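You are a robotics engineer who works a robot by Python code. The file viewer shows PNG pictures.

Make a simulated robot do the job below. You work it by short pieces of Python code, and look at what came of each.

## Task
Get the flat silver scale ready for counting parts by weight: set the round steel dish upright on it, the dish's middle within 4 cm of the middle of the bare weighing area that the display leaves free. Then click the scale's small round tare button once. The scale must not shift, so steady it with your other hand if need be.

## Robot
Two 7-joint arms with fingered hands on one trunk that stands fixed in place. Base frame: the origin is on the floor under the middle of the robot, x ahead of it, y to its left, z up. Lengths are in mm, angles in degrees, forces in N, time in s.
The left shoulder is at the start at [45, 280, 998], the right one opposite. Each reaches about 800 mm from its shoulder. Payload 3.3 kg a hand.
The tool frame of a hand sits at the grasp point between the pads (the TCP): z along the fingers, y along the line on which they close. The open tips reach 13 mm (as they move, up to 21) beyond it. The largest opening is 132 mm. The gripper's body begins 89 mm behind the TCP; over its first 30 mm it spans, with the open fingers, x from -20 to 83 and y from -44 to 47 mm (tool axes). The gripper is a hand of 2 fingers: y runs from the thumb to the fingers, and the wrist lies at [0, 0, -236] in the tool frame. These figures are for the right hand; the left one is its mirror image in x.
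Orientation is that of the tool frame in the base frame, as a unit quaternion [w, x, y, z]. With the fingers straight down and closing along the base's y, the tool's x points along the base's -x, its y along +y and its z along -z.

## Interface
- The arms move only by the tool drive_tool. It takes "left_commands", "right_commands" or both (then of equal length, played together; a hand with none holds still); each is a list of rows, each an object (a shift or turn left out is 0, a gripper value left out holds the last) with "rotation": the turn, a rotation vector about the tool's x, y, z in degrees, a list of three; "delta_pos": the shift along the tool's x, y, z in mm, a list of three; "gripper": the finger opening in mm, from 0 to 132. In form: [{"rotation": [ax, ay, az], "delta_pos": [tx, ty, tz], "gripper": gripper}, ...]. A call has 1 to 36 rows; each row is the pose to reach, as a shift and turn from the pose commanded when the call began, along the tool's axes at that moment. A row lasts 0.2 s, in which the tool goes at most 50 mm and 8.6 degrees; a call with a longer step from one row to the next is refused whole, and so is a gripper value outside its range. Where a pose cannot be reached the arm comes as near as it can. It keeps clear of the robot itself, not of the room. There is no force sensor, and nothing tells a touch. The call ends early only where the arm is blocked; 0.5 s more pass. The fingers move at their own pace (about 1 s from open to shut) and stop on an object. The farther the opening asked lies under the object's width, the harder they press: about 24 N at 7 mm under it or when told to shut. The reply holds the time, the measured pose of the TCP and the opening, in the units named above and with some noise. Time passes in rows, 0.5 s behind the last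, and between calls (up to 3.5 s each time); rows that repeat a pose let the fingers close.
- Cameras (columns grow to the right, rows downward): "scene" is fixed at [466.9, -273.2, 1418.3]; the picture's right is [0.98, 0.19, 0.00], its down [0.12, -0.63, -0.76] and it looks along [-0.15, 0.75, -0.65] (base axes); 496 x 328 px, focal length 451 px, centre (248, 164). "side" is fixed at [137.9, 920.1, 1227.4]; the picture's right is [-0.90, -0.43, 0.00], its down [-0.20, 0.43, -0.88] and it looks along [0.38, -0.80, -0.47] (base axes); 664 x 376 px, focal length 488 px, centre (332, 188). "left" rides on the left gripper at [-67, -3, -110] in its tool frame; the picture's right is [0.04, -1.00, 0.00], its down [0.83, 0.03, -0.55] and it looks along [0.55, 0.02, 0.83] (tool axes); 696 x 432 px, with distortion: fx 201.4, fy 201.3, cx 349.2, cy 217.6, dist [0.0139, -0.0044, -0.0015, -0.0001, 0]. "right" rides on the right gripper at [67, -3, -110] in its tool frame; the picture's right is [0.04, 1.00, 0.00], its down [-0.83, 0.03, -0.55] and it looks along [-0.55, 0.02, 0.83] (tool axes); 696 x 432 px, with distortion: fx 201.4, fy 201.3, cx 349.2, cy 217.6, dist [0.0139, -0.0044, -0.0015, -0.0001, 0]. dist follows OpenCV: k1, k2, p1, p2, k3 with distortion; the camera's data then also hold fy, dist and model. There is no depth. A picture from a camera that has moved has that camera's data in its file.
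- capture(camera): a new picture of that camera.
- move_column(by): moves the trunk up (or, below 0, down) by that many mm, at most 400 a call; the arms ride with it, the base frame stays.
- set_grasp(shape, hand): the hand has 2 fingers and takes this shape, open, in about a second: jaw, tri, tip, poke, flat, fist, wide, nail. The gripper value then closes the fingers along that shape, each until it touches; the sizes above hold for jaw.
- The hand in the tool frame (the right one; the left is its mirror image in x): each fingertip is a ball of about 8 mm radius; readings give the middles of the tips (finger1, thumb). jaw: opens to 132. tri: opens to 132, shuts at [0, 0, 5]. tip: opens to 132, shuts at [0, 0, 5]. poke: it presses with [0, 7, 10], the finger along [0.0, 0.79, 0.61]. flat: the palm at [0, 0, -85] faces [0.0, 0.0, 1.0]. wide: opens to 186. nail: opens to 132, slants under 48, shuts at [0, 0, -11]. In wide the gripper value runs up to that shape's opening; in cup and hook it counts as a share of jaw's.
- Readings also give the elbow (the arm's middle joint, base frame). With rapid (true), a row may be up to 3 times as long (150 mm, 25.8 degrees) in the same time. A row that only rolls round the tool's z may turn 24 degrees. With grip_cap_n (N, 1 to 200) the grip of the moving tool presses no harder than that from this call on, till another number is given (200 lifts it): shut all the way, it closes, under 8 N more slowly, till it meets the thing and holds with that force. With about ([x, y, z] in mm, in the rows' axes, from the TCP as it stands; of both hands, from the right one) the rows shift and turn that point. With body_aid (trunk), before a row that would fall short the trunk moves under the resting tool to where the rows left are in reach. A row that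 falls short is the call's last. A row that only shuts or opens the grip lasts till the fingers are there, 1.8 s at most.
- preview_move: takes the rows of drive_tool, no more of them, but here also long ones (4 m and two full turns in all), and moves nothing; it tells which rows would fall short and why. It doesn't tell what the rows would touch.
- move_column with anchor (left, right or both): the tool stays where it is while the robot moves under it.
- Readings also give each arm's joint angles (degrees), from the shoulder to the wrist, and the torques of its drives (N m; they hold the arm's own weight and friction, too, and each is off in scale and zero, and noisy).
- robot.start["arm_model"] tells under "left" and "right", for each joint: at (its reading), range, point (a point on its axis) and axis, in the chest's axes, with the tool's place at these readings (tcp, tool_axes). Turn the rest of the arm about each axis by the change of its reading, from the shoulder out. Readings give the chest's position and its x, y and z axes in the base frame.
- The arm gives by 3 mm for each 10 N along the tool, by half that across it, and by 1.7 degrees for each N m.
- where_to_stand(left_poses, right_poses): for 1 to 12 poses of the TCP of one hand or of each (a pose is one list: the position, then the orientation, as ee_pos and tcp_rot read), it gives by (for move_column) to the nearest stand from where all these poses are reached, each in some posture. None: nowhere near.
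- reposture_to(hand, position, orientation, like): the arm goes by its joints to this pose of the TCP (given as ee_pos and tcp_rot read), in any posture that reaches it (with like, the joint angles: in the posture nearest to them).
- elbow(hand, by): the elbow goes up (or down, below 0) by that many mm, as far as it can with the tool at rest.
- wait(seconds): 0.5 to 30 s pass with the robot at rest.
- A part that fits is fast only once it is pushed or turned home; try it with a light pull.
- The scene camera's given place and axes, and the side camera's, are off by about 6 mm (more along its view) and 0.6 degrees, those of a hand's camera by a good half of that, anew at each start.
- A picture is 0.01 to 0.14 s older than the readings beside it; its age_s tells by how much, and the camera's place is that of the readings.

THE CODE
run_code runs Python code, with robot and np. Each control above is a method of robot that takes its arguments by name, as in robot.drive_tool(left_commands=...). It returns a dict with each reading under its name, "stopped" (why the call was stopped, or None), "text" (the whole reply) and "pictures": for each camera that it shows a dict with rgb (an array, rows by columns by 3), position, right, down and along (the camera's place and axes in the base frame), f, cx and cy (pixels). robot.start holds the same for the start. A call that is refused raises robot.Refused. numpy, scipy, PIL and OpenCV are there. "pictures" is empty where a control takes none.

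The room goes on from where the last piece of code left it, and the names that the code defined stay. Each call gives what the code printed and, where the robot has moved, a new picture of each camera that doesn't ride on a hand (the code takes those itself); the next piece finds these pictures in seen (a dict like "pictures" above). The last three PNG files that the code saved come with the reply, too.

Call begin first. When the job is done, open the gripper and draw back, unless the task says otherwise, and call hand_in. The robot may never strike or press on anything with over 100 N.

Request:
begin()

```text
The code runs in /workdir/runs/start0.
time: 0.0
left_ee_pos: [225.4, 342.8, 932.5]
left_tcp_rot: [-0.002, 0.0, 1.0, 0.0]
left_grip_width: 132.2
left_shape: jaw
left_fingertips: [[-0.4, 74.3, 5.0], [-0.1, -75.5, 4.5]]
left_joint angles: [17.0, 137.1, 32.0, 138.0, -67.4, 58.9, -109.0]
left_joint torques: [2.81, 5.43, 2.31, -3.78, -0.01, 0.01, 0.05]
left_elbow: [29.2, 464.9, 1222.4]
right_ee_pos: [279.6, 43.5, 1042.2]
right_tcp_rot: [-0.002, 0.001, 1.0, 0.0]
right_grip_width: 132.3
right_shape: jaw
right_fingertips: [[-0.6, 74.2, 5.4], [-0.2, -73.8, 5.7]]
right_joint angles: [150.4, -18.4, -117.2, 50.8, 77.2, 114.9, -132.5]
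right_joint torques: [7.79, 3.83, 3.32, -5.15, -0.05, -0.08, 0.11]
right_elbow: [217.8, -165.5, 1204.8]
trunk travel left (down, up): [-282.0, 479.0]
chest position: [27.2, 2.1, 999.6]
chest axes: [[0.9924, -0.0004, -0.1227], [0.0002, 1.0, -0.002], [0.1227, 0.0019, 0.9924]]
at 0 s; pictures: scene, side
```

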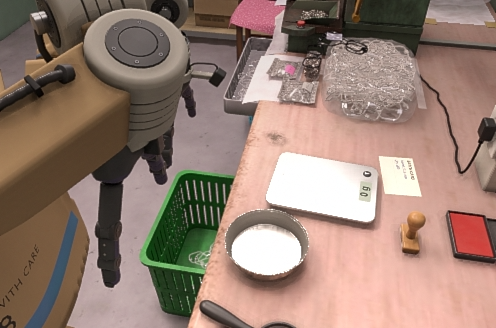

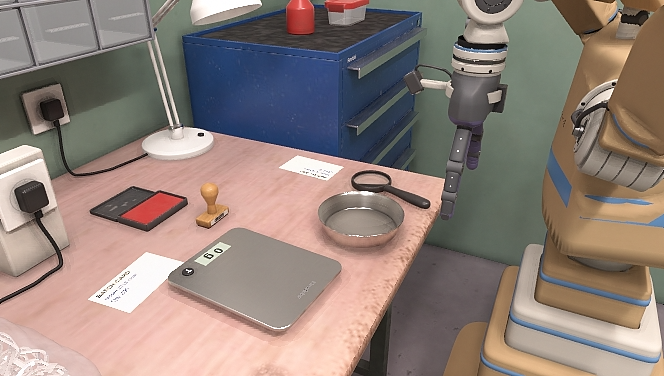

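```python
from PIL import Image
import cv2, json
print(robot.start.keys())
print(robot.start['arm_model'])
P=robot.start['pictures']
for k,v in P.items():
    print(k,{a:b for a,b in v.items() if a!='rgb'})
def save(p,name,s=2,crop=None):
    im=Image.fromarray(np.array(p['rgb']).astype(np.uint8))
    if crop: im=im.crop(crop)
    im=im.resize((int(im.width*s),int(im.height*s)),Image.BICUBIC); im.save(name)
save(P['scene'],'scene.png',5,(200,130,440,310))
save(P['side'],'side.png',4,(140,150,460,350))
r=robot.capture(camera='right'); print(r.keys()); print(r['text'])
pr=r['pictures']['right'];print({a:b for a,b in pr.items() if a!='rgb'})
save(pr,'r.png',2)
```

```text
dict_keys(['stopped', 'text', 'time', 'left_ee_pos', 'left_tcp_rot', 'left_grip_width', 'left_shape', 'left_fingertips', 'left_joint angles', 'left_joint torques', 'left_elbow', 'right_ee_pos', 'right_tcp_rot', 'right_grip_width', 'right_shape', 'right_fingertips', 'right_joint angles', 'right_joint torques', 'right_elbow', 'trunk travel left (down, up)', 'chest position', 'chest axes', 'pictures', 'arm_model'])
{'left': {'at': [17.0, 137.09, 32.0, 137.95, -67.44, 58.89, -109.05], 'range': [[-66.0, 170.0], [-23.0, 147.0], [-147.0, 147.0], [2.0, 144.0], [-84.0, 84.0], [-115.0, 115.0], [-172.0, 172.0]], 'point': [[17.1, 212.2, 1.1], [17.1, 278.3, 1.2], [-1.8, 337.6, 62.5], [-25.9, 465.1, 222.2], [109.9, 318.3, 223.7], [171.3, 338.2, 194.6], [178.2, 338.3, 140.0]], 'axis': [[0.0002, -1.0, -0.0019], [0.9555, -0.0003, 0.295], [0.2162, -0.6794, -0.7012], [0.6765, 0.6221, -0.3942], [-0.378, -0.1661, -0.9108], [-0.3241, 0.9453, -0.0378], [-0.1245, -0.003, 0.9922]], 'slides': [False, False, False, False, False, False, False], 'tcp': [200.7, 338.9, -39.9], 'tool_axes': [[-0.9922, 0.0, -0.1245], [-0.0004, 1.0, 0.0029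], [0.1245, 0.003, -0.9922]]}, 'right': {'at': [150.41, -18.45, -117.19, 50.83, 77.24, 114.94, -132.5], 'range': [[-66.0, 170.0], [-23.0, 147.0], [-147.0, 147.0], [2.0, 144.0], [-84.0, 84.0], [-115.0, 115.0], [-172.0, 172.0]], 'point': [[17.2, -216.1, 0.3], [17.2, -282.2, 0.1], [58.0, -254.7, 72.4], [160.3, -166.6, 227.7], [264.0, -5.7, 285.7], [213.4, 37.6, 309.8], [220.1, 37.8, 255.2]], 'axis': [[0.0002, -1.0, -0.0019], [0.8709, 0.0012, -0.4914], [0.4661, 0.3149, 0.8268], [-0.8459, 0.4326, 0.3121], [0.1975, -0.2894, 0.9366], [-0.6701, -0.7372, -0.0864], [0.1225, 0.005, -0.9925]], 'slides': [False, False, False, False, False, False, False], 'tcp': [242.3, 38.7, 75.2], 'tool_axes': [[-0.9925, 0.0, -0.1225], [-0.0006, 1.0, 0.005], [0.1225, 0.005, -0.9925]]}}
scene {'position': array([ 466.9, -273.2, 1418.3]), 'right': array([0.9816, 0.1909, 0.    ]), 'down': array([ 0.1233, -0.634 , -0.7634]), 'along': array([-0.1457,  0.7494, -0.6459]), 'f': 450.6, 'cx': 248.0, 'cy': 164.0, 'age_s': 0.104}
right {'position': array([ 212.9,   41.5, 1154.9]), 'right': array([-0.0392,  0.9993,  0.0015]), 'down': array([0.8337, 0.0319, 0.5513]), 'along': array([ 0.5508,  0.0229, -0.8343]), 'f': 201.4, 'cx': 349.2, 'cy': 217.6, 'fy': 201.3, 'dist': array([ 0.0139, -0.0044, -0.0015, -0.0001,  0.    ]), 'model': 'radial', 'age_s': 0.111}
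left {'position': array([ 290.9,  339.4, 1042.5]), 'right': array([-4.120e-02, -9.992e-01,  6.000e-04]), 'down': array([-0.832 ,  0.0346,  0.5537]), 'along': array([-0.5533,  0.0223, -0.8327]), 'f': 201.4, 'cx': 349.2, 'cy': 217.6, 'fy': 201.3, 'dist': array([ 0.0139, -0.0044, -0.0015, -0.0001,  0.    ]), 'model': 'radial', 'age_s': 0.134}
side {'position': array([ 137.9,  920.1, 1227.4]), 'right': array([-0.9047, -0.4261,  0.    ]), 'down': array([-0.2021,  0.4291, -0.8803]), 'along': array([ 0.3751, -0.7964, -0.4744]), 'f': 488.4, 'cx': 332.0, 'cy': 188.0, 'age_s': 0.115}
dict_keys(['stopped', 'text', 'taken', 'pictures'])
taken
{'position': array([ 212.9,   41.5, 1154.9]), 'right': array([-0.0392,  0.9993,  0.0015]), 'down': array([0.8337, 0.0319, 0.5513]), 'along': array([ 0.5508,  0.0229, -0.8343]), 'f': 201.4, 'cx': 349.2, 'cy': 217.6, 'fy': 201.3, 'dist': array([ 0.0139, -0.0044, -0.0015, -0.0001,  0.    ]), 'model': 'radial', 'age_s': 0.111}
at 0 s; pictures: scene.png, side.png, r.png
```

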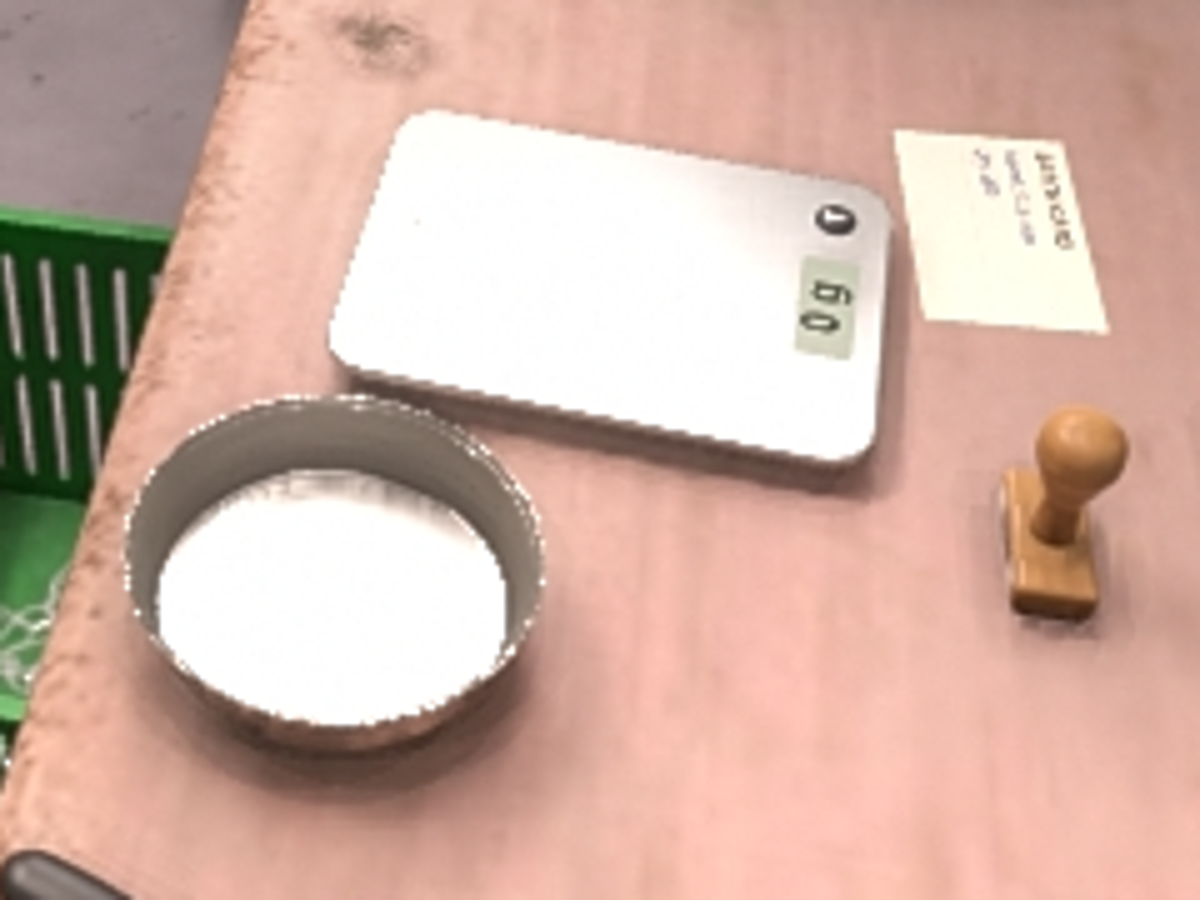

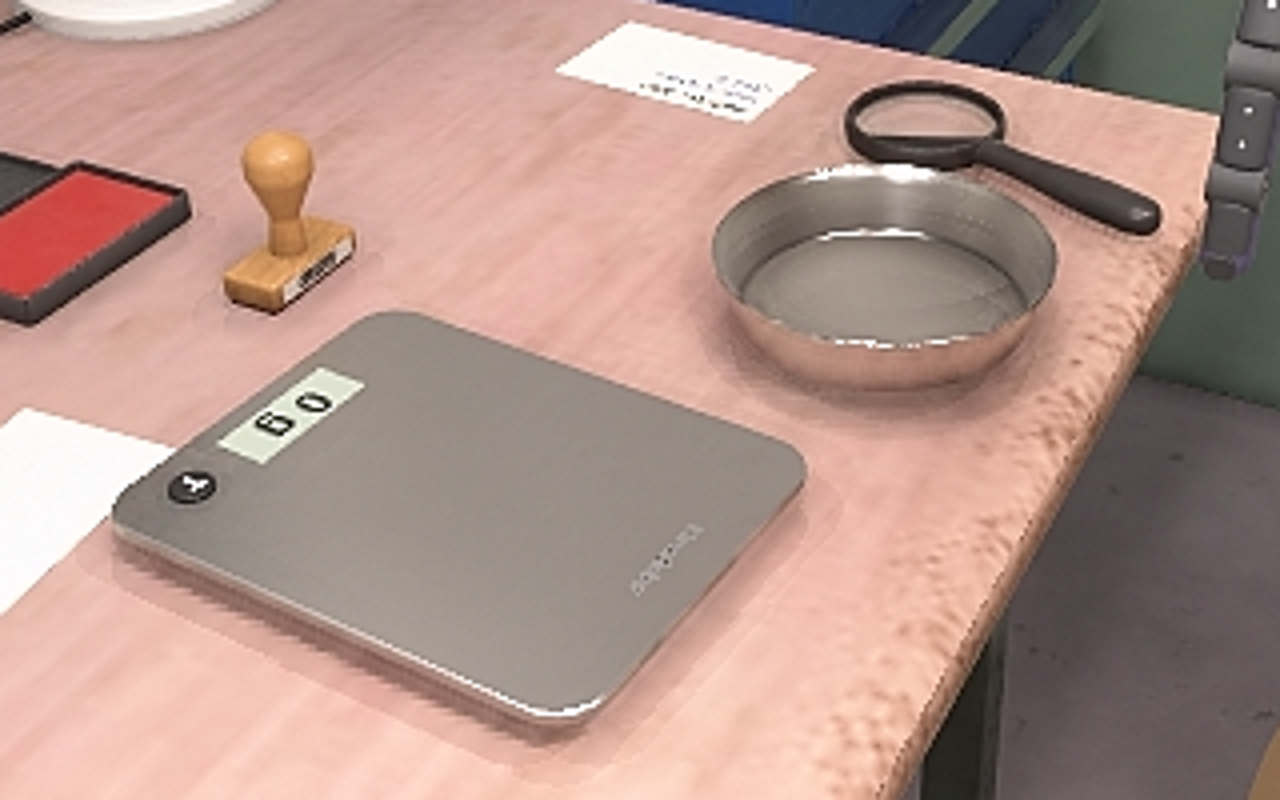

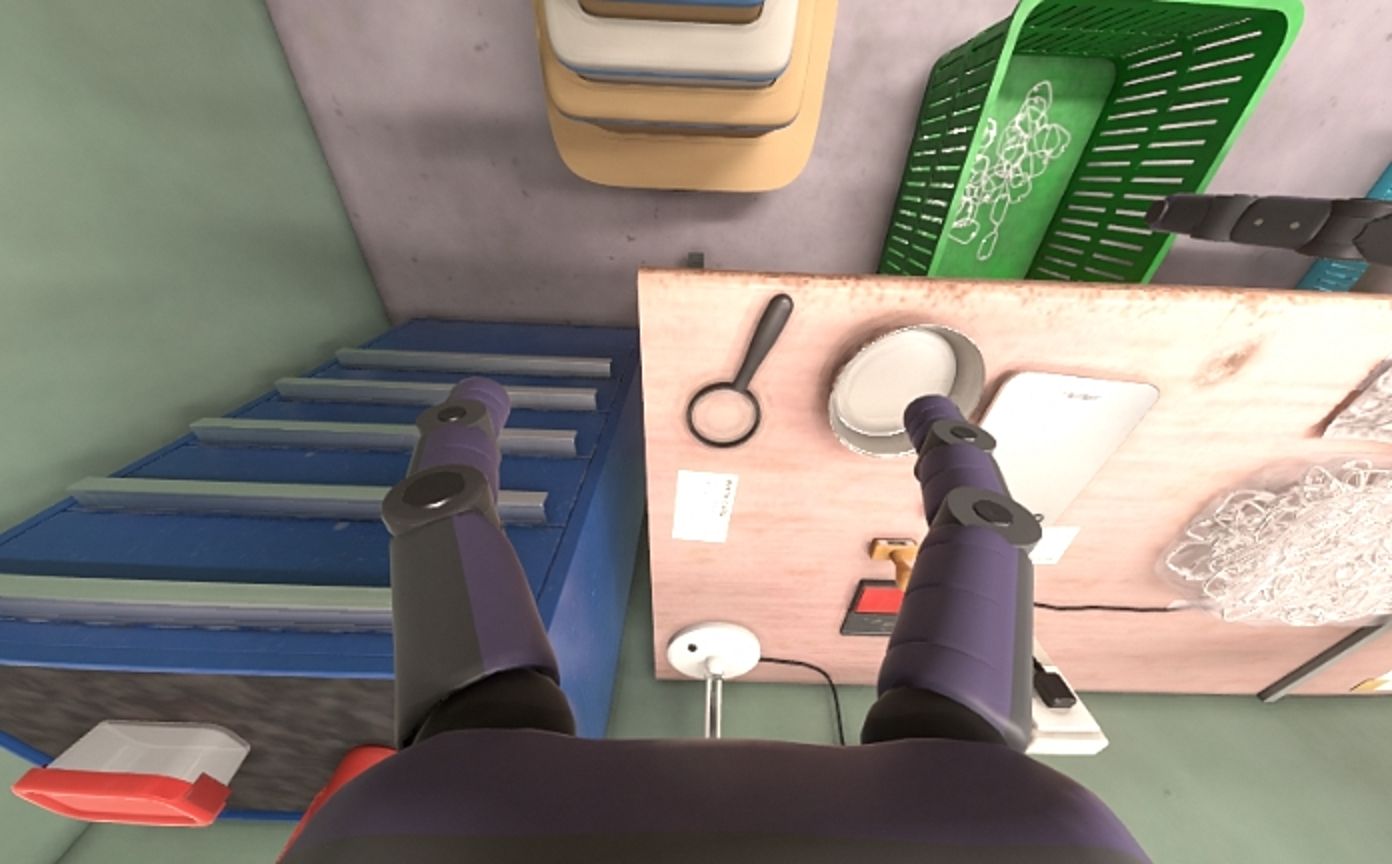

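```python
from scipy.spatial.transform import Rotation as Rot
from scipy.optimize import least_squares
np.set_printoptions(precision=1,suppress=True)
def ray(p,u,v):
    if 'dist' in p:
        K=np.array([[p['f'],0,p['cx']],[0,p['fy'],p['cy']],[0,0,1]])
        x,y=cv2.undistortPoints(np.array([[[u,v]]],float),K,np.array(p['dist']))[0,0]
    else: x,y=(u-p['cx'])/p['f'],(v-p['cy'])/p['f']
    d=x*np.array(p['right'])+y*np.array(p['down'])+np.array(p['along'])
    return np.array(p['position']),d/np.linalg.norm(d)
def proj(p,X):
    X=np.atleast_2d(X)-p['position']
    c=np.stack([X@p['right'],X@p['down'],X@p['along']],1)
    if 'dist' in p:
        K=np.array([[p['f'],0,p['cx']],[0,p['fy'],p['cy']],[0,0,1]])
        return cv2.projectPoints(c,np.zeros(3),np.zeros(3),K,np.array(p['dist']))[0][:,0]
    return c[:,:2]/c[:,2:]*p['f']+[p['cx'],p['cy']]
def tri(*obs):
    A=np.zeros((3,3));b=np.zeros(3);rs=[]
    for p,u,v in obs:
        o,d=ray(p,u,v);M=np.eye(3)-np.outer(d,d);A+=M;b+=M@o;rs.append((o,M))
    X=np.linalg.solve(A,b)
    return X,[round(float(np.linalg.norm(M@(X-o))),1) for o,M in rs]
def onz(p,u,v,z):
    o,d=ray(p,u,v);return o+d*(z-o[2])/d[2]
S0=P['scene'];D0=P['side']
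sc=lambda x,y:(S0,200+x/5,130+y/5)
sd=lambda x,y:(D0,140+x/4,150+y/4)
print('button',tri(sc(835,220),sd(192,487)))
print('disp',tri(sc(804,255),sd(265,464)),tri(sc(860,262),sd(217,442)),tri(sc(851,360),sd(319,367)),tri(sc(794,352),sd(365,385)))
print('card',tri(sc(1108,333),sd(25,408)))
print('stamp',tri(sc(1082,450),sd(277,165)))
print('dish',tri(sc(335,560),sd(885,257)))
rr=lambda x,y:(pr,x/2,y/2)
print('magn handle',tri(sd(1140,215),rr(782,305)))
print('card2',tri(sd(555,70),rr(672,538)),tri(sd(630,22),rr(679,470)),tri(sd(816,68),rr(738,476)),tri(sd(750,122),rr(725,543)))
```

```text
button (array([578.6, 488. , 775.2]), [1.2, 1.2])
disp (array([565.1, 463.8, 773.8]), [2.0, 2.0]) (array([588.4, 462.2, 775.4]), [1.6, 1.6]) (array([584.3, 403.5, 774.5]), [1.4, 1.4]) (array([561.5, 404.6, 773.3]), [1.8, 1.8])
card (array([693. , 458.3, 756.8]), [1.7, 1.7])
stamp (array([657.5, 329.4, 814.8]), [2.2, 2.2])
dish (array([399. , 249.8, 789.6]), [0.9, 0.9])
magn handle (array([318.4, 126. , 765.2]), [0.0, 0.0])
card2 (array([702.5,  19.5, 713.5]), [1.3, 1.3]) (array([602.6,  34.4, 738.4]), [46.5, 46.5]) (array([500.4,  98.6, 795.1]), [3.4, 3.4]) (array([564.2,  93.9, 785. ]), [43.0, 43.0])
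at 0 s; pictures: none, as the robot has not moved
```

```python
rimS=[(127,555),(160,470),(230,415),(330,396),(430,412),(510,470),(544,560),(520,640),(450,700),(350,725),(240,705),(160,640)]
rimD=[(713,250),(745,200),(800,175),(880,165),(960,175),(1030,210),(1056,262),(1030,305),(970,336),(890,346),(800,332),(735,295)]
obs=[sc(*q) for q in rimS]+[sd(*q) for q in rimD]
def res(x):
    return [np.linalg.norm(onz(*o,x[2])[:2]-x[:2])-x[3] for o in obs]
f=least_squares(res,[399,250,790,70]);print(f.x,f.fun)
for n,q in dict(a=(410,110),b=(330,340),c=(865,465),d=(890,195)).items(): print(n,onz(*sc(*q),774.5))
for e in [[(440,110),(850,185)],[(890,225),(875,435)],[(825,462),(360,368)],[(331,325),(400,130)]]:
    print('S',[onz(*sc(*q),774.5) for q in e])
for e in [[(130,530),(520,710)],[(600,700),(800,490)],[(790,447),(430,314)],[(365,318),(122,495)]]:
    print('D',[onz(*sd(*q),774.5) for q in e])
for q in [(817,220),(853,220),(835,204),(835,236)]: print(onz(*sc(*q),775))
for q in [(168,487),(216,487),(192,470),(192,504)]: print(onz(*sd(*q),775))
print('table edge',[onz(*sc(*q),756) for q in [(245,0),(0,830)]],[onz(*sd(*q),756) for q in [(1195,240),(900,790)]])
pl=robot.capture(camera='left')['pictures']['left'];save(pl,'l.png',2)
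```

```text
[399.  251.3 794.7  74.4] [-0.6 -1.1  0.7  0.8  2.8  1.8  0.5  0.5  1.1  1.6  1.3 -1.  -2.2 -2.3
 -1.5 -0.4  0.9  0.2 -0.5 -1.   0.2  0.3 -0.4 -1.8]
a [389.8 530.2 774.5]
b [378.  375.8 774.5]
c [590.1 347.7 774.5]
d [603.5 511.4 774.5]
S [array([403.3, 532.9, 774.5]), array([586.5, 514.9, 774.5])]
S [array([603. , 491.2, 774.5]), array([594.2, 364.4, 774.5])]
S [array([575.1, 346.4, 774.5]), array([392.3, 362.3, 774.5])]
S [array([377. , 384.5, 774.5]), array([387.3, 515. , 774.5])]
D [array([581.5, 516.7, 774.5]), array([407.6, 533.4, 774.5])]
D [array([386.7, 518.6, 774.5]), array([373. , 393.2, 774.5])]
D [array([387.3, 370.9, 774.5]), array([563.9, 351.6, 774.5])]
D [array([587. , 365.9, 774.5]), array([597.9, 502.3, 774.5])]
[572.1 487.9 775. ]
[587.4 490.9 775. ]
[579.8 500.1 775. ]
[579.7 478.9 775. ]
[585.2 491.9 775. ]
[569.1 484.3 775. ]
[583.9 480.  775. ]
[570.6 496.  775. ]
table edge [array([294.9, 624.8, 756. ]), array([303.8, 140.6, 756. ])] [array([292.2, 122.1, 756. ]), array([291.3, 496.2, 756. ])]
at 0 s; pictures: l.png
```

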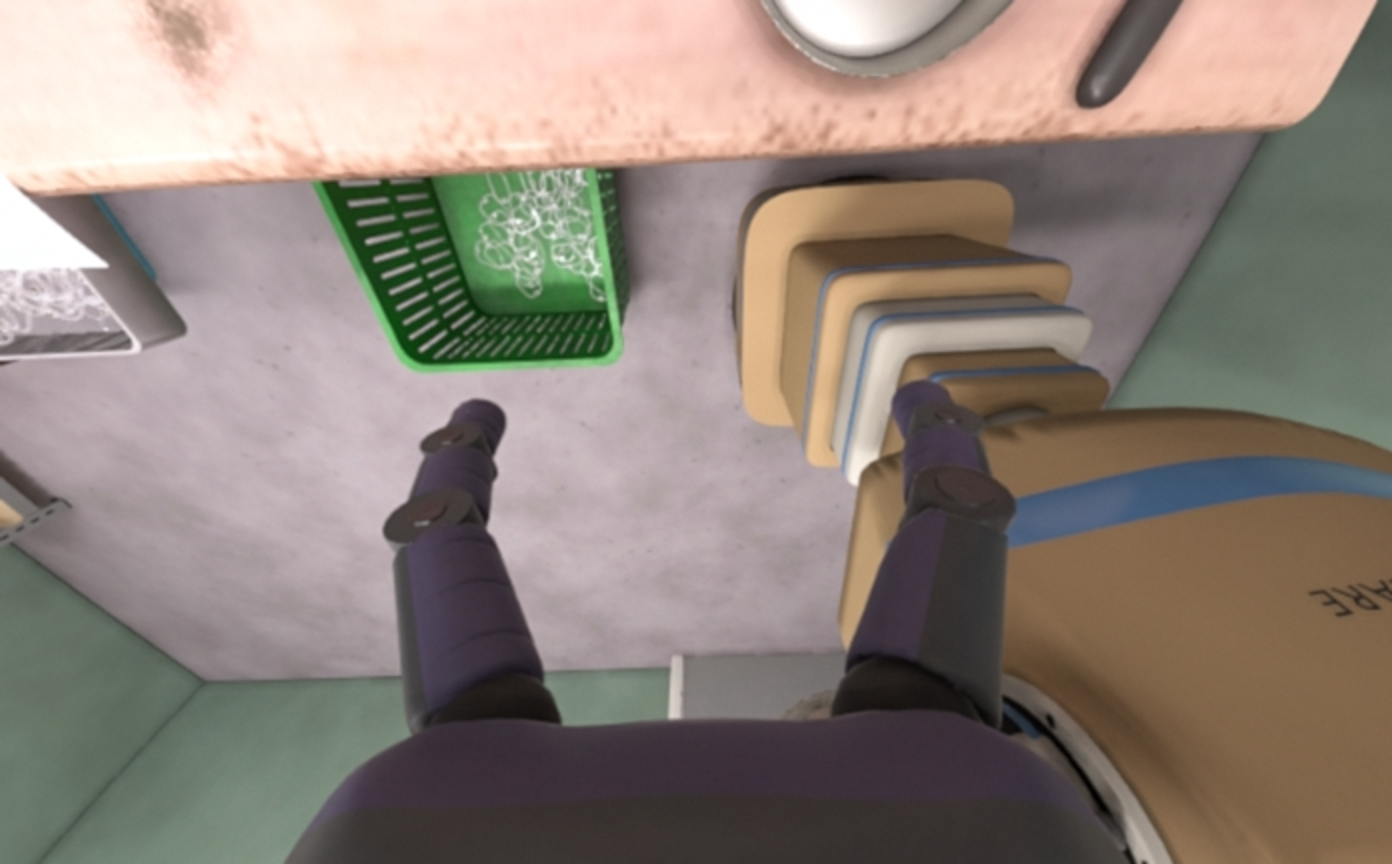

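```python
def q2R(q): return Rot.from_quat([q[1],q[2],q[3],q[0]])
def R2q(R):
    x,y,z,w=R.as_quat();return [float(w),float(x),float(y),float(z)]
last=robot.start
cmd={h:[np.array(last[h+'_ee_pos'],float),q2R(last[h+'_tcp_rot'])] for h in ('left','right')}
R0=q2R([0,0,1,0])
def yaw(a): return Rot.from_euler('z',a,degrees=True)*R0
def row(h,p,R,g=None):
    p0,Rc=cmd[h]
    d={'delta_pos':[float(v) for v in Rc.inv().apply(np.array(p)-p0)],'rotation':[float(v) for v in (Rc.inv()*R).as_rotvec(degrees=True)]}
    if g is not None:d['gripper']=float(g)
    return d
def show(r,h='left'):
    print('t',r['time'],'stop',r['stopped'],h,'pos',np.array(r[h+'_ee_pos']),'cmd',cmd[h][0],'roterr',(q2R(r[h+'_tcp_rot'])*cmd[h][1].inv()).as_rotvec(degrees=True),'grip',r[h+'_grip_width'],'tips',r[h+'_fingertips'])
    print('  j',r[h+'_joint angles'],'tq',r[h+'_joint torques'],'elbow',r[h+'_elbow'])
def goto(h,p,R=None,g=None,step=30,astep=6,hold=0,quiet=False,**kw):
    global last
    p0,Rc=cmd[h];p=np.array(p,float)
    if R is None:R=Rc
    rv=(Rc.inv()*R).as_rotvec()
    n=int(max(1,np.ceil(np.linalg.norm(p-p0)/step),np.ceil(np.degrees(np.linalg.norm(rv))/astep)))
    rows=[row(h,p0+(p-p0)*i/n,Rc*Rot.from_rotvec(rv*i/n),g) for i in range(1,n+1)]
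    rows+= [rows[-1]]*hold
    r=robot.drive_tool(**{h+'_commands':rows},**kw);last=r
    cmd[h]=[p,R]
    if not quiet or r['stopped']: show(r,h)
    if r['stopped']:
        print(r['text']); cmd[h]=[np.array(r[h+'_ee_pos'],float),q2R(r[h+'_tcp_rot'])]
    return r
def prev(h,wps):
    r=robot.preview_move(**{h+'_commands':[row(h,p,R) for p,R in wps]});print(r['text']);return r
prev('left',[([470,400,940],R0)])
for a in (0,45,90,-45,-90):
    print(a);prev('left',[([399,251,930],yaw(a)),([399,251,780],yaw(a)),([399,251,850],yaw(a)),([468,443,850],yaw(a)),([468,443,795],yaw(a))])
```

```text
left hand would fall short: row 1 (row 1: joint 2, 5 at its end (1 is at the shoulder); short by 79.0 mm and 0.0 degrees; another posture of the arm reaches the last pose; with body_aid the robot looks for a place from which the rows are in reach)
left fingertips at the last pose, as now bent (base frame): [[468.0, 473.0, 938.0], [468.0, 324.0, 938.0]]
0
left hand would fall short: row 1, 2, 3 (row 1: joint 2, 5 at its end (1 is at the shoulder); short by 49.0 mm and 0.0 degrees; another posture of the arm reaches the last pose; with body_aid the robot looks for a place from which the rows are in reach)
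left fingertips at the last pose, as now bent (base frame): [[467.0, 516.0, 793.0], [467.0, 367.0, 793.0]]
45
left hand would fall short: row 1, 2, 3 (row 1: joint 2, 5 at its end (1 is at the shoulder); short by 50.0 mm and 12.0 degrees; another posture of the arm reaches the last pose; with body_aid the robot looks for a place from which the rows are in reach)
left fingertips at the last pose, as now bent (base frame): [[415.0, 494.0, 793.0], [520.0, 389.0, 793.0]]
90
left hand would fall short: row 1, 2, 3 (row 1: joint 2, 5 at its end (1 is at the shoulder); short by 49.0 mm and 21.0 degrees; another posture of the arm reaches the last pose; with body_aid the robot looks for a place from which the rows are in reach)
left fingertips at the last pose, as now bent (base frame): [[393.0, 442.0, 792.0], [542.0, 442.0, 793.0]]
-45
left hand would fall short: row 1, 2, 3, 4, 5 (row 1: joint 2, 5 at its end (1 is at the shoulder); short by 50.0 mm and 12.0 degrees; another posture of the arm reaches the last pose; with body_aid the robot looks for a place from which the rows are in reach)
left fingertips at the last pose, as now bent (base frame): [[519.0, 494.0, 793.0], [414.0, 389.0, 793.0]]
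-90
left hand would fall short: row 1, 2, 3, 4, 5 (row 1: joint 2, 7 at its end (1 is at the shoulder); short by 63.0 mm and 29.0 degrees; another posture of the arm reaches the last pose; with body_aid the robot looks for a place from which the rows are in reach)
left fingertips at the last pose, as now bent (base frame): [[541.0, 442.0, 793.0], [392.0, 442.0, 792.0]]
at 0 s; pictures: scene, side
```

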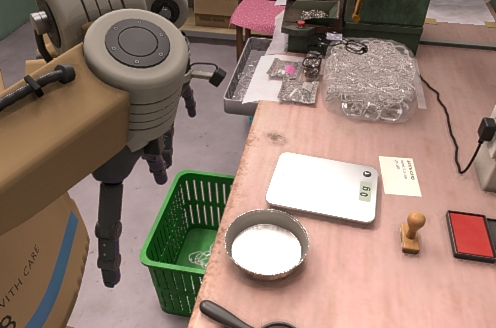

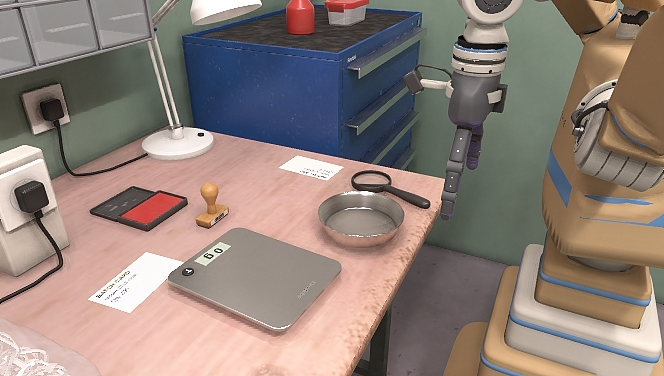

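```python
AM=robot.start['arm_model']
def fk(h,q,cp,CA):
    m=AM[h];R=np.eye(3);t=np.zeros(3);pts=[]
    for i in range(7):
        a=np.array(m['axis'][i]);a=a/np.linalg.norm(a);p=np.array(m['point'][i])
        pts.append(R@p+t)
        Ri=Rot.from_rotvec(a*np.radians(q[i]-m['at'][i])).as_matrix()
        t=R@(p-Ri@p)+t;R=R@Ri
    C=np.array(CA).T
    return C@(R@np.array(m['tcp'])+t)+cp, Rot.from_matrix(C@R@np.array(m['tool_axes']).T), np.array([C@p+cp for p in pts])
cp=np.array(last['chest position']);CA=last['chest axes']
print(fk('left',last['left_joint angles'],cp,CA))
rng=np.random.default_rng(0)
def ik(h,p,R,cp,CA,q0=None,n=12):
    rg=np.array(AM[h]['range']);mid=rg.mean(1);half=(rg[:,1]-rg[:,0])/2
    out=[]
    for k in range(n):
        s=np.clip(q0,rg[:,0]+1,rg[:,1]-1) if (q0 is not None and k==0) else mid+half*rng.uniform(-.8,.8,7)
        def f(q):
            a,B,_=fk(h,q,cp,CA);return np.r_[a-p,(B*R.inv()).as_rotvec()*200,2*((q-mid)/half)**3]
        o=least_squares(f,s,bounds=(rg[:,0],rg[:,1]),max_nfev=60)
        if np.linalg.norm(o.fun[:6])<2:
            out.append((float(np.min(half-abs(o.x-mid))),o.x,fk(h,o.x,cp,CA)[2][3]))
    out.sort(key=lambda a:-a[0]);u=[]
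    for o in out:
        if all(np.abs(o[1]-b[1]).max()>15 for b in u):u.append(o)
    return u
for dz in (0,150,280):
    for p in ([399,251,780],[468,443,930]):
        for a in (90,):
            print(dz,p,a)
            for o in ik('left',np.array(p),yaw(a),cp+[0,0,dz],CA,n=8):print('   ',round(o[0]),o[1],o[2])
pose=lambda p,R:[float(v) for v in p]+R2q(R)
print(robot.where_to_stand(left_poses=[pose(p,yaw(90)) for p in ([399,251,780],[399,251,900],[468,443,930],[468,443,795])])['text'])
```

```text
(array([221.3, 340.8, 934.5]), Rotation.from_matrix(array([[-1.,  0.,  0.],
                            [ 0.,  1.,  0.],
                            [-0.,  0., -1.]])), array([[  44.3,  214.3,  998.2],
       [  44.4,  280.4,  998.1],
       [  33.1,  339.8, 1061.2],
       [  28.8,  467.6, 1222.4],
       [ 163.7,  320.7, 1207.3],
       [ 221.1,  340.5, 1170.9],
       [ 221.2,  340.5, 1115.8]]))
0 [399, 251, 780] 90
    17 [ 132.6   29.8 -123.3  109.   -67.    24.4  -14.9] [ 268.1  404.8 1139.7]
    0 [-55.3 147.   69.4 107.5 -78.3  20.5 -17.6] [ 277.9  416.7 1109.9]
0 [468, 443, 930] 90
    5 [146.1  10.2 141.7  61.8  60.1  69.8  22.5] [ 246.3  349.3 1198.4]
150 [399, 251, 780] 90
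    20 [ 105.2   30.6 -119.2  102.1  -64.2    1.9  -19.9] [ 306.9  407.3 1172.3]
150 [468, 443, 930] 90
    20 [127.    0.5 126.8  75.4  61.3  38.1  14.2] [ 304.5  305.5 1279.6]
    10 [ 129.1   38.7 -136.9   70.9  -74.2   31.4  -63.7] [ 257.7  447.6 1258.1]
    2 [-44.9 145.4  27.9  75.8 -60.1  38.5 -55.6] [ 254.1  435.  1281.1]
280 [399, 251, 780] 90
    23 [  78.3   27.8 -107.5   80.5  -61.4  -12.   -37.8] [ 297.6  392.6 1184. ]
280 [468, 443, 930] 90
    23 [106.7   0.1 123.6  69.6  61.2  20.4  18. ] [ 334.   304.4 1312.2]
    16 [ 105.3   43.  -121.4   66.8  -68.5   15.5  -65. ] [ 273.3  461.5 1296.9]
    3 [-63.3 143.4  29.9  74.  -46.5  27.3 -50.2] [ 280.6  442.5 1337.3]
by: 0.0
at 0 s; pictures: scene, side
```

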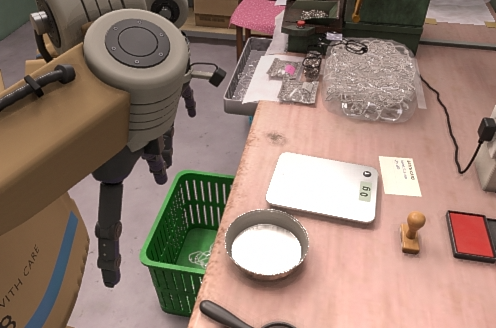

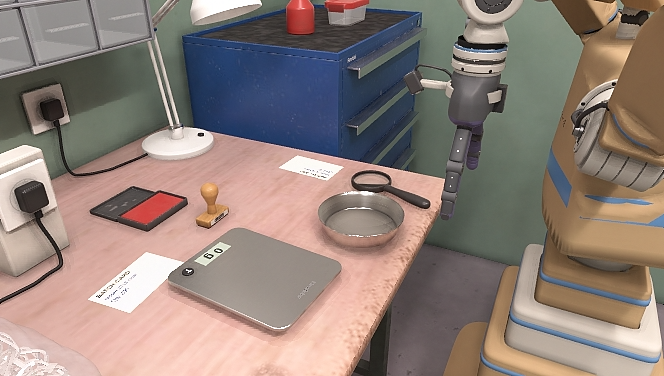

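```python
r=robot.move_column(by=220);last=r;print(r['text'])
def sync(r):
    for h in ('left','right'): cmd[h]=[np.array(r[h+'_ee_pos'],float),q2R(r[h+'_tcp_rot'])]
sync(r)
cp=np.array(r['chest position']);CA=r['chest axes']
for p in ([399,251,780],[468,443,795],[440,380,960]):
    for a in (0,90):
        print(p,a)
        for o in ik('left',np.array(p),yaw(a),cp,CA,q0=[100,35,-115,80,-65,10,-40],n=3):print('   ',round(o[0]),o[1],o[2])
```

```text
time: 3.2
left_ee_pos: [224.9, 343.4, 1151.5]
left_tcp_rot: [-0.001, 0.0, 1.0, 0.0]
left_grip_width: 132.2
left_shape: jaw
left_fingertips: [[-0.4, 74.3, 5.0], [-0.1, -75.5, 4.5]]
left_joint angles: [10.2, 144.1, 23.6, 134.3, -58.1, 56.5, -110.5]
left_joint torques: [3.89, 5.33, 2.32, -4.05, -0.09, 0.08, 0.01]
left_elbow: [10.9, 443.7, 1462.2]
right_ee_pos: [281.4, 42.8, 1262.6]
right_tcp_rot: [0.001, 0.001, 1.0, -0.001]
right_grip_width: 132.3
right_shape: jaw
right_fingertips: [[-0.6, 74.2, 5.4], [-0.2, -73.8, 5.7]]
right_joint angles: [149.5, -19.1, -130.4, 50.2, 68.3, 103.7, -151.2]
right_joint torques: [8.06, 4.41, 2.92, -5.33, 0.0, -0.09, 0.12]
right_elbow: [176.2, -163.7, 1438.3]
trunk travel left (down, up): [-502.0, 259.0]
chest position: [7.5, 2.9, 1218.8]
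chest axes: [[0.9998, 0.0, -0.0219], [0.0, 1.0, -0.0019], [0.0219, 0.0019, 0.9998]]
[399, 251, 780] 0
    23 [  86.2   26.9 -116.2   86.3  -61.3   -2.6 -120.3] [ 293.6  390.6 1183.3]
    4 [  19.9    3.6  -15.3   92.1   23.4 -111.    81.5] [144.2 292.  952.3]
[399, 251, 780] 90
    21 [  85.    27.4 -114.    85.9  -62.9   -3.6  -31.2] [ 292.2  392.5 1178.8]
[468, 443, 795] 0
    17 [  88.3   33.2 -129.1   49.7  -55.5   22.9 -155.4] [ 279.1  422.3 1188.9]
    15 [  41.2   12.6    4.8   56.4   39.9 -100.    38.6] [ 228.9  347.1 1020.3]
[468, 443, 795] 90
    19 [  83.4   33.7 -114.5   43.5  -64.8   15.7  -75.3] [ 277.1  421.6 1173. ]
    17 [ 45.4  11.7   2.8  49.2  56.2 -97.7 113.8] [ 243.8  341.9 1035. ]
[440, 380, 960] 0
    15 [ 119.    37.9 -131.8   84.3  -68.4   23.9 -137.1] [ 247.8  443.6 1316.1]
[440, 380, 960] 90
    14 [ 118.    38.5 -129.6   83.8  -70.2   22.9  -48. ] [ 248.1  445.5 1312.1]
    12 [118.6 -11.  129.2  86.8  57.9  28.7  15.4] [ 290.2  247.5 1337.2]
    1 [-55.6 145.8  36.2  86.8 -57.8  28.7 -42.1] [ 246.3  431.1 1337.3]
at 3 s; pictures: scene, side
```

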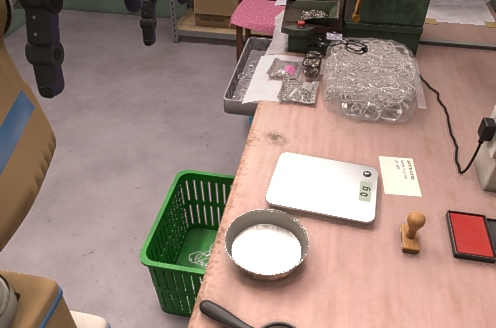

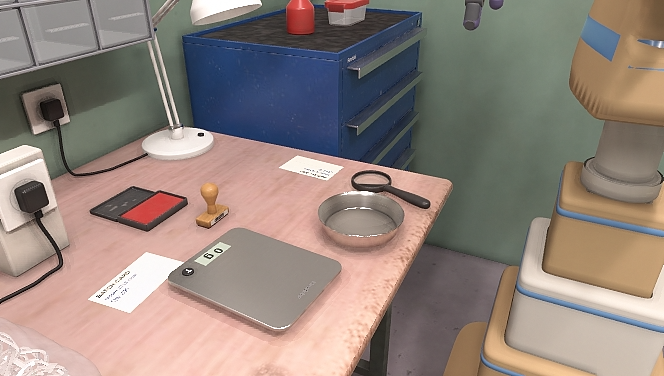

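```python
tp=[430,400,1000]
try:
    r=robot.reposture_to(hand='left',position=tp,orientation=R2q(yaw(90)),like=[122,38,-131,88,-70,25,-46]);last=r;print(r['text'])
    cmd['left']=[np.array(tp,float),yaw(90)]
    show(r)
    L1=robot.capture(camera='left')['pictures']['left'];save(L1,'l.png',2)
except robot.Refused as e: print('ref',e)
```

```text
time: 5.7
left_ee_pos: [324.7, 375.7, 1061.7]
left_tcp_rot: [-0.095, -0.499, 0.766, -0.393]
left_grip_width: 132.2
left_shape: jaw
left_fingertips: [[-0.4, 74.3, 5.0], [-0.1, -75.5, 4.5]]
left_joint angles: [54.4, 95.7, -42.1, 110.7, -63.5, 42.8, -81.5]
left_joint torques: [4.52, 6.76, 5.51, -0.57, 0.78, 0.29, -0.02]
left_elbow: [29.6, 570.5, 1243.9]
right_ee_pos: [278.9, 44.4, 1263.0]
right_tcp_rot: [0.003, 0.0, 1.0, 0.0]
right_grip_width: 132.3
right_shape: jaw
right_fingertips: [[-0.6, 74.2, 5.4], [-0.2, -73.8, 5.7]]
right_joint angles: [150.0, -19.1, -131.4, 50.9, 69.3, 102.7, -150.9]
right_joint torques: [7.6, 4.03, 2.7, -5.51, -0.02, -0.06, 0.13]
right_elbow: [180.5, -163.9, 1440.6]
trunk travel left (down, up): [-500.0, 261.0]
chest position: [5.1, 3.5, 1220.7]
chest axes: [[0.9998, -0.0003, -0.0201], [0.0003, 1.0, -0.0026], [0.0201, 0.0026, 0.9998]]
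stopped (right hand): the arm was blocked (arm near the robot's body); the commanded pose is now the measured one
t 5.7 stop stopped (right hand): the arm was blocked (arm near the robot's body); the commanded pose is now the measured one left pos [ 324.7  375.7 1061.7] cmd [ 430.  400. 1000.] roterr [-41.  -25.  -22.4] grip 132.2 tips [[-0.4, 74.3, 5.0], [-0.1, -75.5, 4.5]]
  j [54.4, 95.7, -42.1, 110.7, -63.5, 42.8, -81.5] tq [4.52, 6.76, 5.51, -0.57, 0.78, 0.29, -0.02] elbow [29.6, 570.5, 1243.9]
at 6 s; pictures: scene, side, l.png
```

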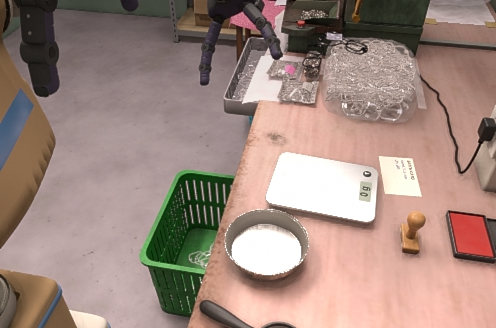

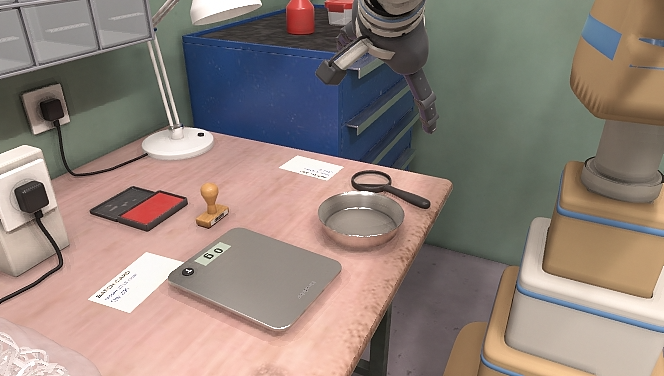

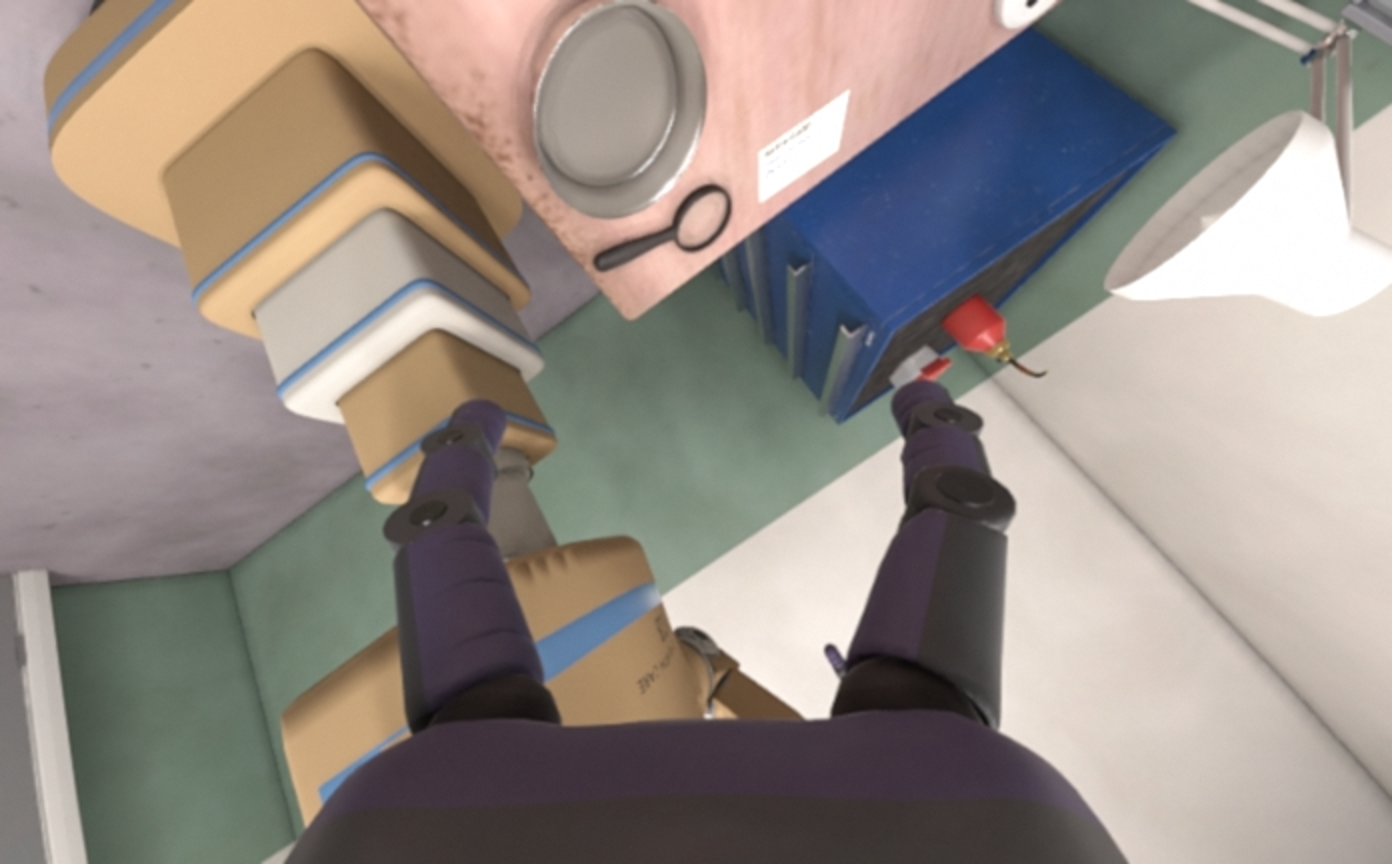

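```python
sync(last)
print('cab corner',tri((D0,341,62),(L1,440,167)),tri((D0,421,13),(L1,420,210)))
print('lamp',tri((D0,262,3),(L1,555,145)))
print('bottle',tri((D0,300,17),(L1,487,162)))
prev('right',[([280,-60,1220],R0),([260,-160,1150],R0)])
cp=np.array(last['chest position']);CA=last['chest axes']
for o in ik('right',np.array([260,-160,1150]),R0,cp,CA,q0=last['right_joint angles'],n=4):print('   ',round(o[0]),o[1],o[2])
```

```text
cab corner (array([ 494. ,  123.5, 1011.4]), [1.5, 1.5]) (array([  683.9, -1068.5,   918.7]), [1.4, 1.4])
lamp (array([ 681.4,   85.4, 1093.2]), [3.9, 3.9])
bottle (array([ 856. , -380.5,  989.9]), [3.3, 3.3])
right hand would fall short: row 1, 2 (row 1: joint 3, 5 at its end (1 is at the shoulder); short by 71.0 mm and 0.0 degrees; another posture of the arm reaches the last pose; with body_aid the robot looks for a place from which the rows are in reach)
right fingertips at the last pose, as now bent (base frame): [[260.0, -89.0, 1145.0], [260.0, -237.0, 1145.0]]
    18 [ 150.6   23.  -104.5  121.9  -66.4   51.3  102.9] [ 169.3 -367.  1458.3]
at 6 s; pictures: scene, side
```

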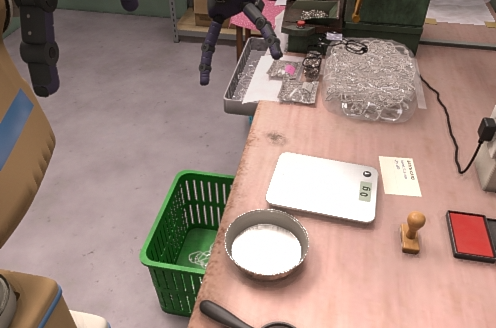

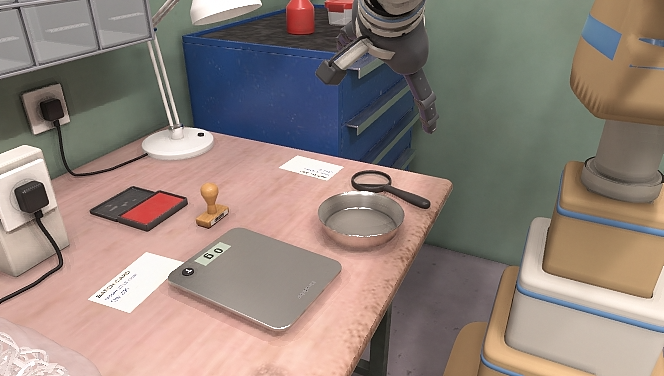

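```python
print('handle',tri((D0,350,127),(pr,272,250)))
for p in ([280,44,1180],[330,30,1180],[330,0,1150],[300,-20,1130],[340,-40,1100]):
    print(p);prev('right',[(p,R0)])
for a in (0,-45,-90,-135,180):
  for o in ik('right',np.array([270,-200,1100]),yaw(a),cp,CA,q0=last['right_joint angles'],n=4):print(a,'   ',round(o[0]),o[1],o[2])
```

```text
handle (array([ 581.5, -141.6,  774.6]), [8.7, 8.7])
[280, 44, 1180]
right hand would fall short: row 1 (row 1: the arm would meet the robot's body; short by 50.0 mm and 0.0 degrees; another posture of the arm reaches the last pose; with body_aid the robot looks for a place from which the rows are in reach)
right fingertips at the last pose, as now bent (base frame): [[280.0, 115.0, 1175.0], [280.0, -33.0, 1175.0]]
[330, 30, 1180]
right hand would fall short: row 1 (row 1: the arm would meet the robot's body; short by 74.0 mm and 0.0 degrees; another posture of the arm reaches the last pose; with body_aid the robot looks for a place from which the rows are in reach)
right fingertips at the last pose, as now bent (base frame): [[330.0, 101.0, 1175.0], [330.0, -47.0, 1175.0]]
[330, 0, 1150]
right hand would fall short: row 1 (row 1: joint 3, 7 at its end (1 is at the shoulder); short by 99.0 mm and 0.0 degrees; another posture of the arm reaches the last pose; with body_aid the robot looks for a place from which the rows are in reach)
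right fingertips at the last pose, as now bent (base frame): [[330.0, 71.0, 1145.0], [330.0, -77.0, 1145.0]]
[300, -20, 1130]
right hand would fall short: row 1 (row 1: the arm would meet the robot's body; short by 130.0 mm and 0.0 degrees; another posture of the arm reaches the last pose; with body_aid the robot looks for a place from which the rows are in reach)
right fingertips at the last pose, as now bent (base frame): [[300.0, 51.0, 1125.0], [300.0, -97.0, 1125.0]]
[340, -40, 1100]
right hand would fall short: row 1 (row 1: the arm would meet the robot's body; short by 174.0 mm and 0.0 degrees; another posture of the arm reaches the last pose; with body_aid the robot looks for a place from which the rows are in reach)
right fingertips at the last pose, as now bent (base frame): [[340.0, 31.0, 1095.0], [340.0, -117.0, 1095.0]]
-45     14 [ 144.4   30.1 -108.1  129.8  -67.    41.3  145.9] [ 187.5 -401.4 1429.2]
180     14 [ 144.8   30.  -108.7  129.9  -66.4   41.3  -79.1] [ 186.3 -401.  1430.3]
at 6 s; pictures: scene, side
```

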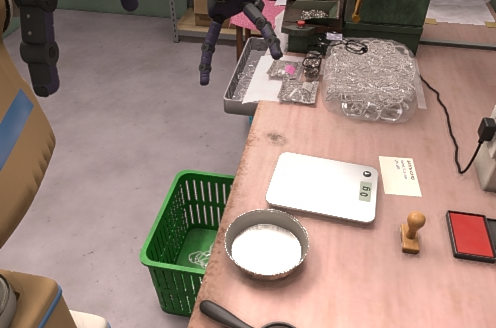

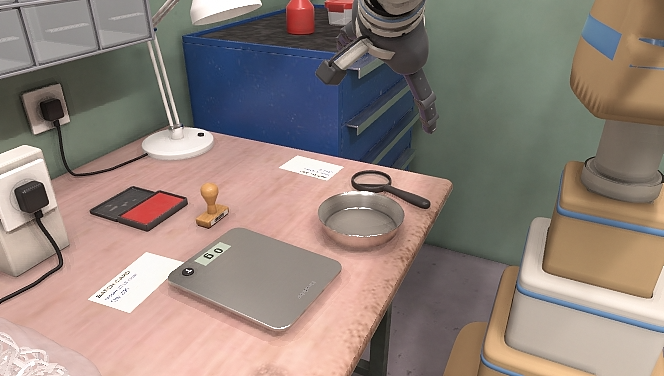

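```python
tp=[290,-150,1130]
try:
    r=robot.reposture_to(hand='right',position=tp,orientation=R2q(yaw(180)),like=[145,25,-108,120,-66,45,-79]);last=r;print(r['text'])
    sync(r)
except robot.Refused as e: print('ref',e)
```

```text
time: 9.3
left_ee_pos: [327.0, 375.7, 1060.5]
left_tcp_rot: [-0.095, -0.499, 0.766, -0.393]
left_grip_width: 132.2
left_shape: jaw
left_fingertips: [[-0.4, 74.3, 5.0], [-0.1, -75.5, 4.5]]
left_joint angles: [54.5, 95.6, -41.5, 110.3, -64.2, 43.1, -81.8]
left_joint torques: [4.92, 7.64, 5.5, -0.48, 0.8, 0.39, 0.0]
left_elbow: [29.0, 574.8, 1241.5]
right_ee_pos: [289.5, -149.5, 1130.0]
right_tcp_rot: [0.0, 1.0, -0.001, -0.001]
right_grip_width: 132.4
right_shape: jaw
right_fingertips: [[-0.6, 74.2, 5.4], [0.1, -74.5, 4.8]]
right_joint angles: [145.3, 20.1, -104.9, 117.3, -68.9, 46.9, -80.4]
right_joint torques: [7.87, -0.34, 5.27, -4.65, 0.05, -0.12, 0.1]
right_elbow: [196.7, -353.5, 1442.7]
trunk travel left (down, up): [-500.0, 261.0]
chest position: [7.2, 1.5, 1218.8]
chest axes: [[0.9998, 0.0, -0.0222], [0.0, 1.0, -0.0017], [0.0222, 0.0017, 0.9998]]
at 9 s; pictures: scene, side
```

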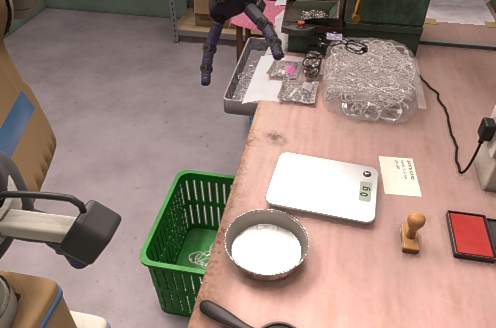

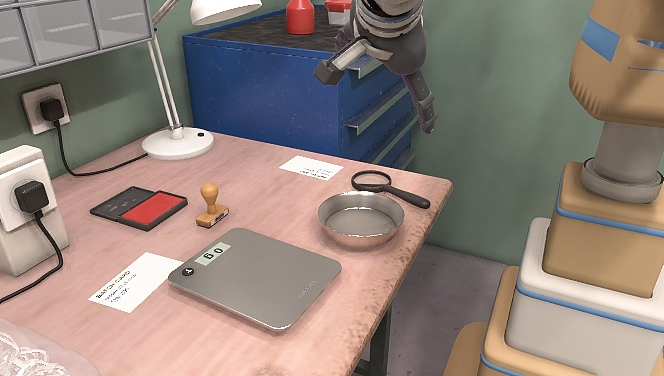

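```python
tp=[430,420,980]
try:
    r=robot.reposture_to(hand='left',position=tp,orientation=R2q(yaw(90)),like=[120,38,-131,84,-68,25,-50]);last=r;print(r['text'])
    sync(r)
    if not r['stopped']: cmd['left']=[np.array(tp,float),yaw(90)]
    show(r)
    L1=robot.capture(camera='left')['pictures']['left'];save(L1,'l.png',2)
except robot.Refused as e: print('ref',e)
```

```text
time: 12.6
left_ee_pos: [430.2, 419.8, 979.6]
left_tcp_rot: [-0.003, -0.706, 0.709, 0.0]
left_grip_width: 132.2
left_shape: jaw
left_fingertips: [[-0.4, 74.3, 5.0], [-0.1, -75.5, 4.5]]
left_joint angles: [122.7, 43.4, -131.6, 83.3, -74.1, 24.5, -55.2]
left_joint torques: [11.88, -3.99, 4.19, -1.86, -0.04, 0.06, 0.07]
left_elbow: [223.4, 463.7, 1318.9]
right_ee_pos: [290.0, -149.5, 1130.1]
right_tcp_rot: [0.0, 1.0, -0.001, -0.001]
right_grip_width: 132.4
right_shape: jaw
right_fingertips: [[-0.6, 74.2, 5.4], [0.1, -74.5, 4.8]]
right_joint angles: [145.3, 20.0, -104.7, 117.4, -68.9, 46.9, -80.1]
right_joint torques: [7.7, -0.44, 5.15, -4.69, -0.03, -0.11, 0.1]
right_elbow: [196.6, -355.5, 1445.8]
trunk travel left (down, up): [-500.0, 261.0]
chest position: [9.3, 0.7, 1219.1]
chest axes: [[0.9997, 0.0, -0.0231], [0.0, 1.0, -0.0011], [0.0231, 0.0011, 0.9997]]
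t 12.6 stop None left pos [430.2 419.8 979.6] cmd [430. 420. 980.] roterr [-0.2  0.2 -0.2] grip 132.2 tips [[-0.4, 74.3, 5.0], [-0.1, -75.5, 4.5]]
  j [122.7, 43.4, -131.6, 83.3, -74.1, 24.5, -55.2] tq [11.88, -3.99, 4.19, -1.86, -0.04, 0.06, 0.07] elbow [223.4, 463.7, 1318.9]
at 13 s; pictures: scene, side, l.png
```

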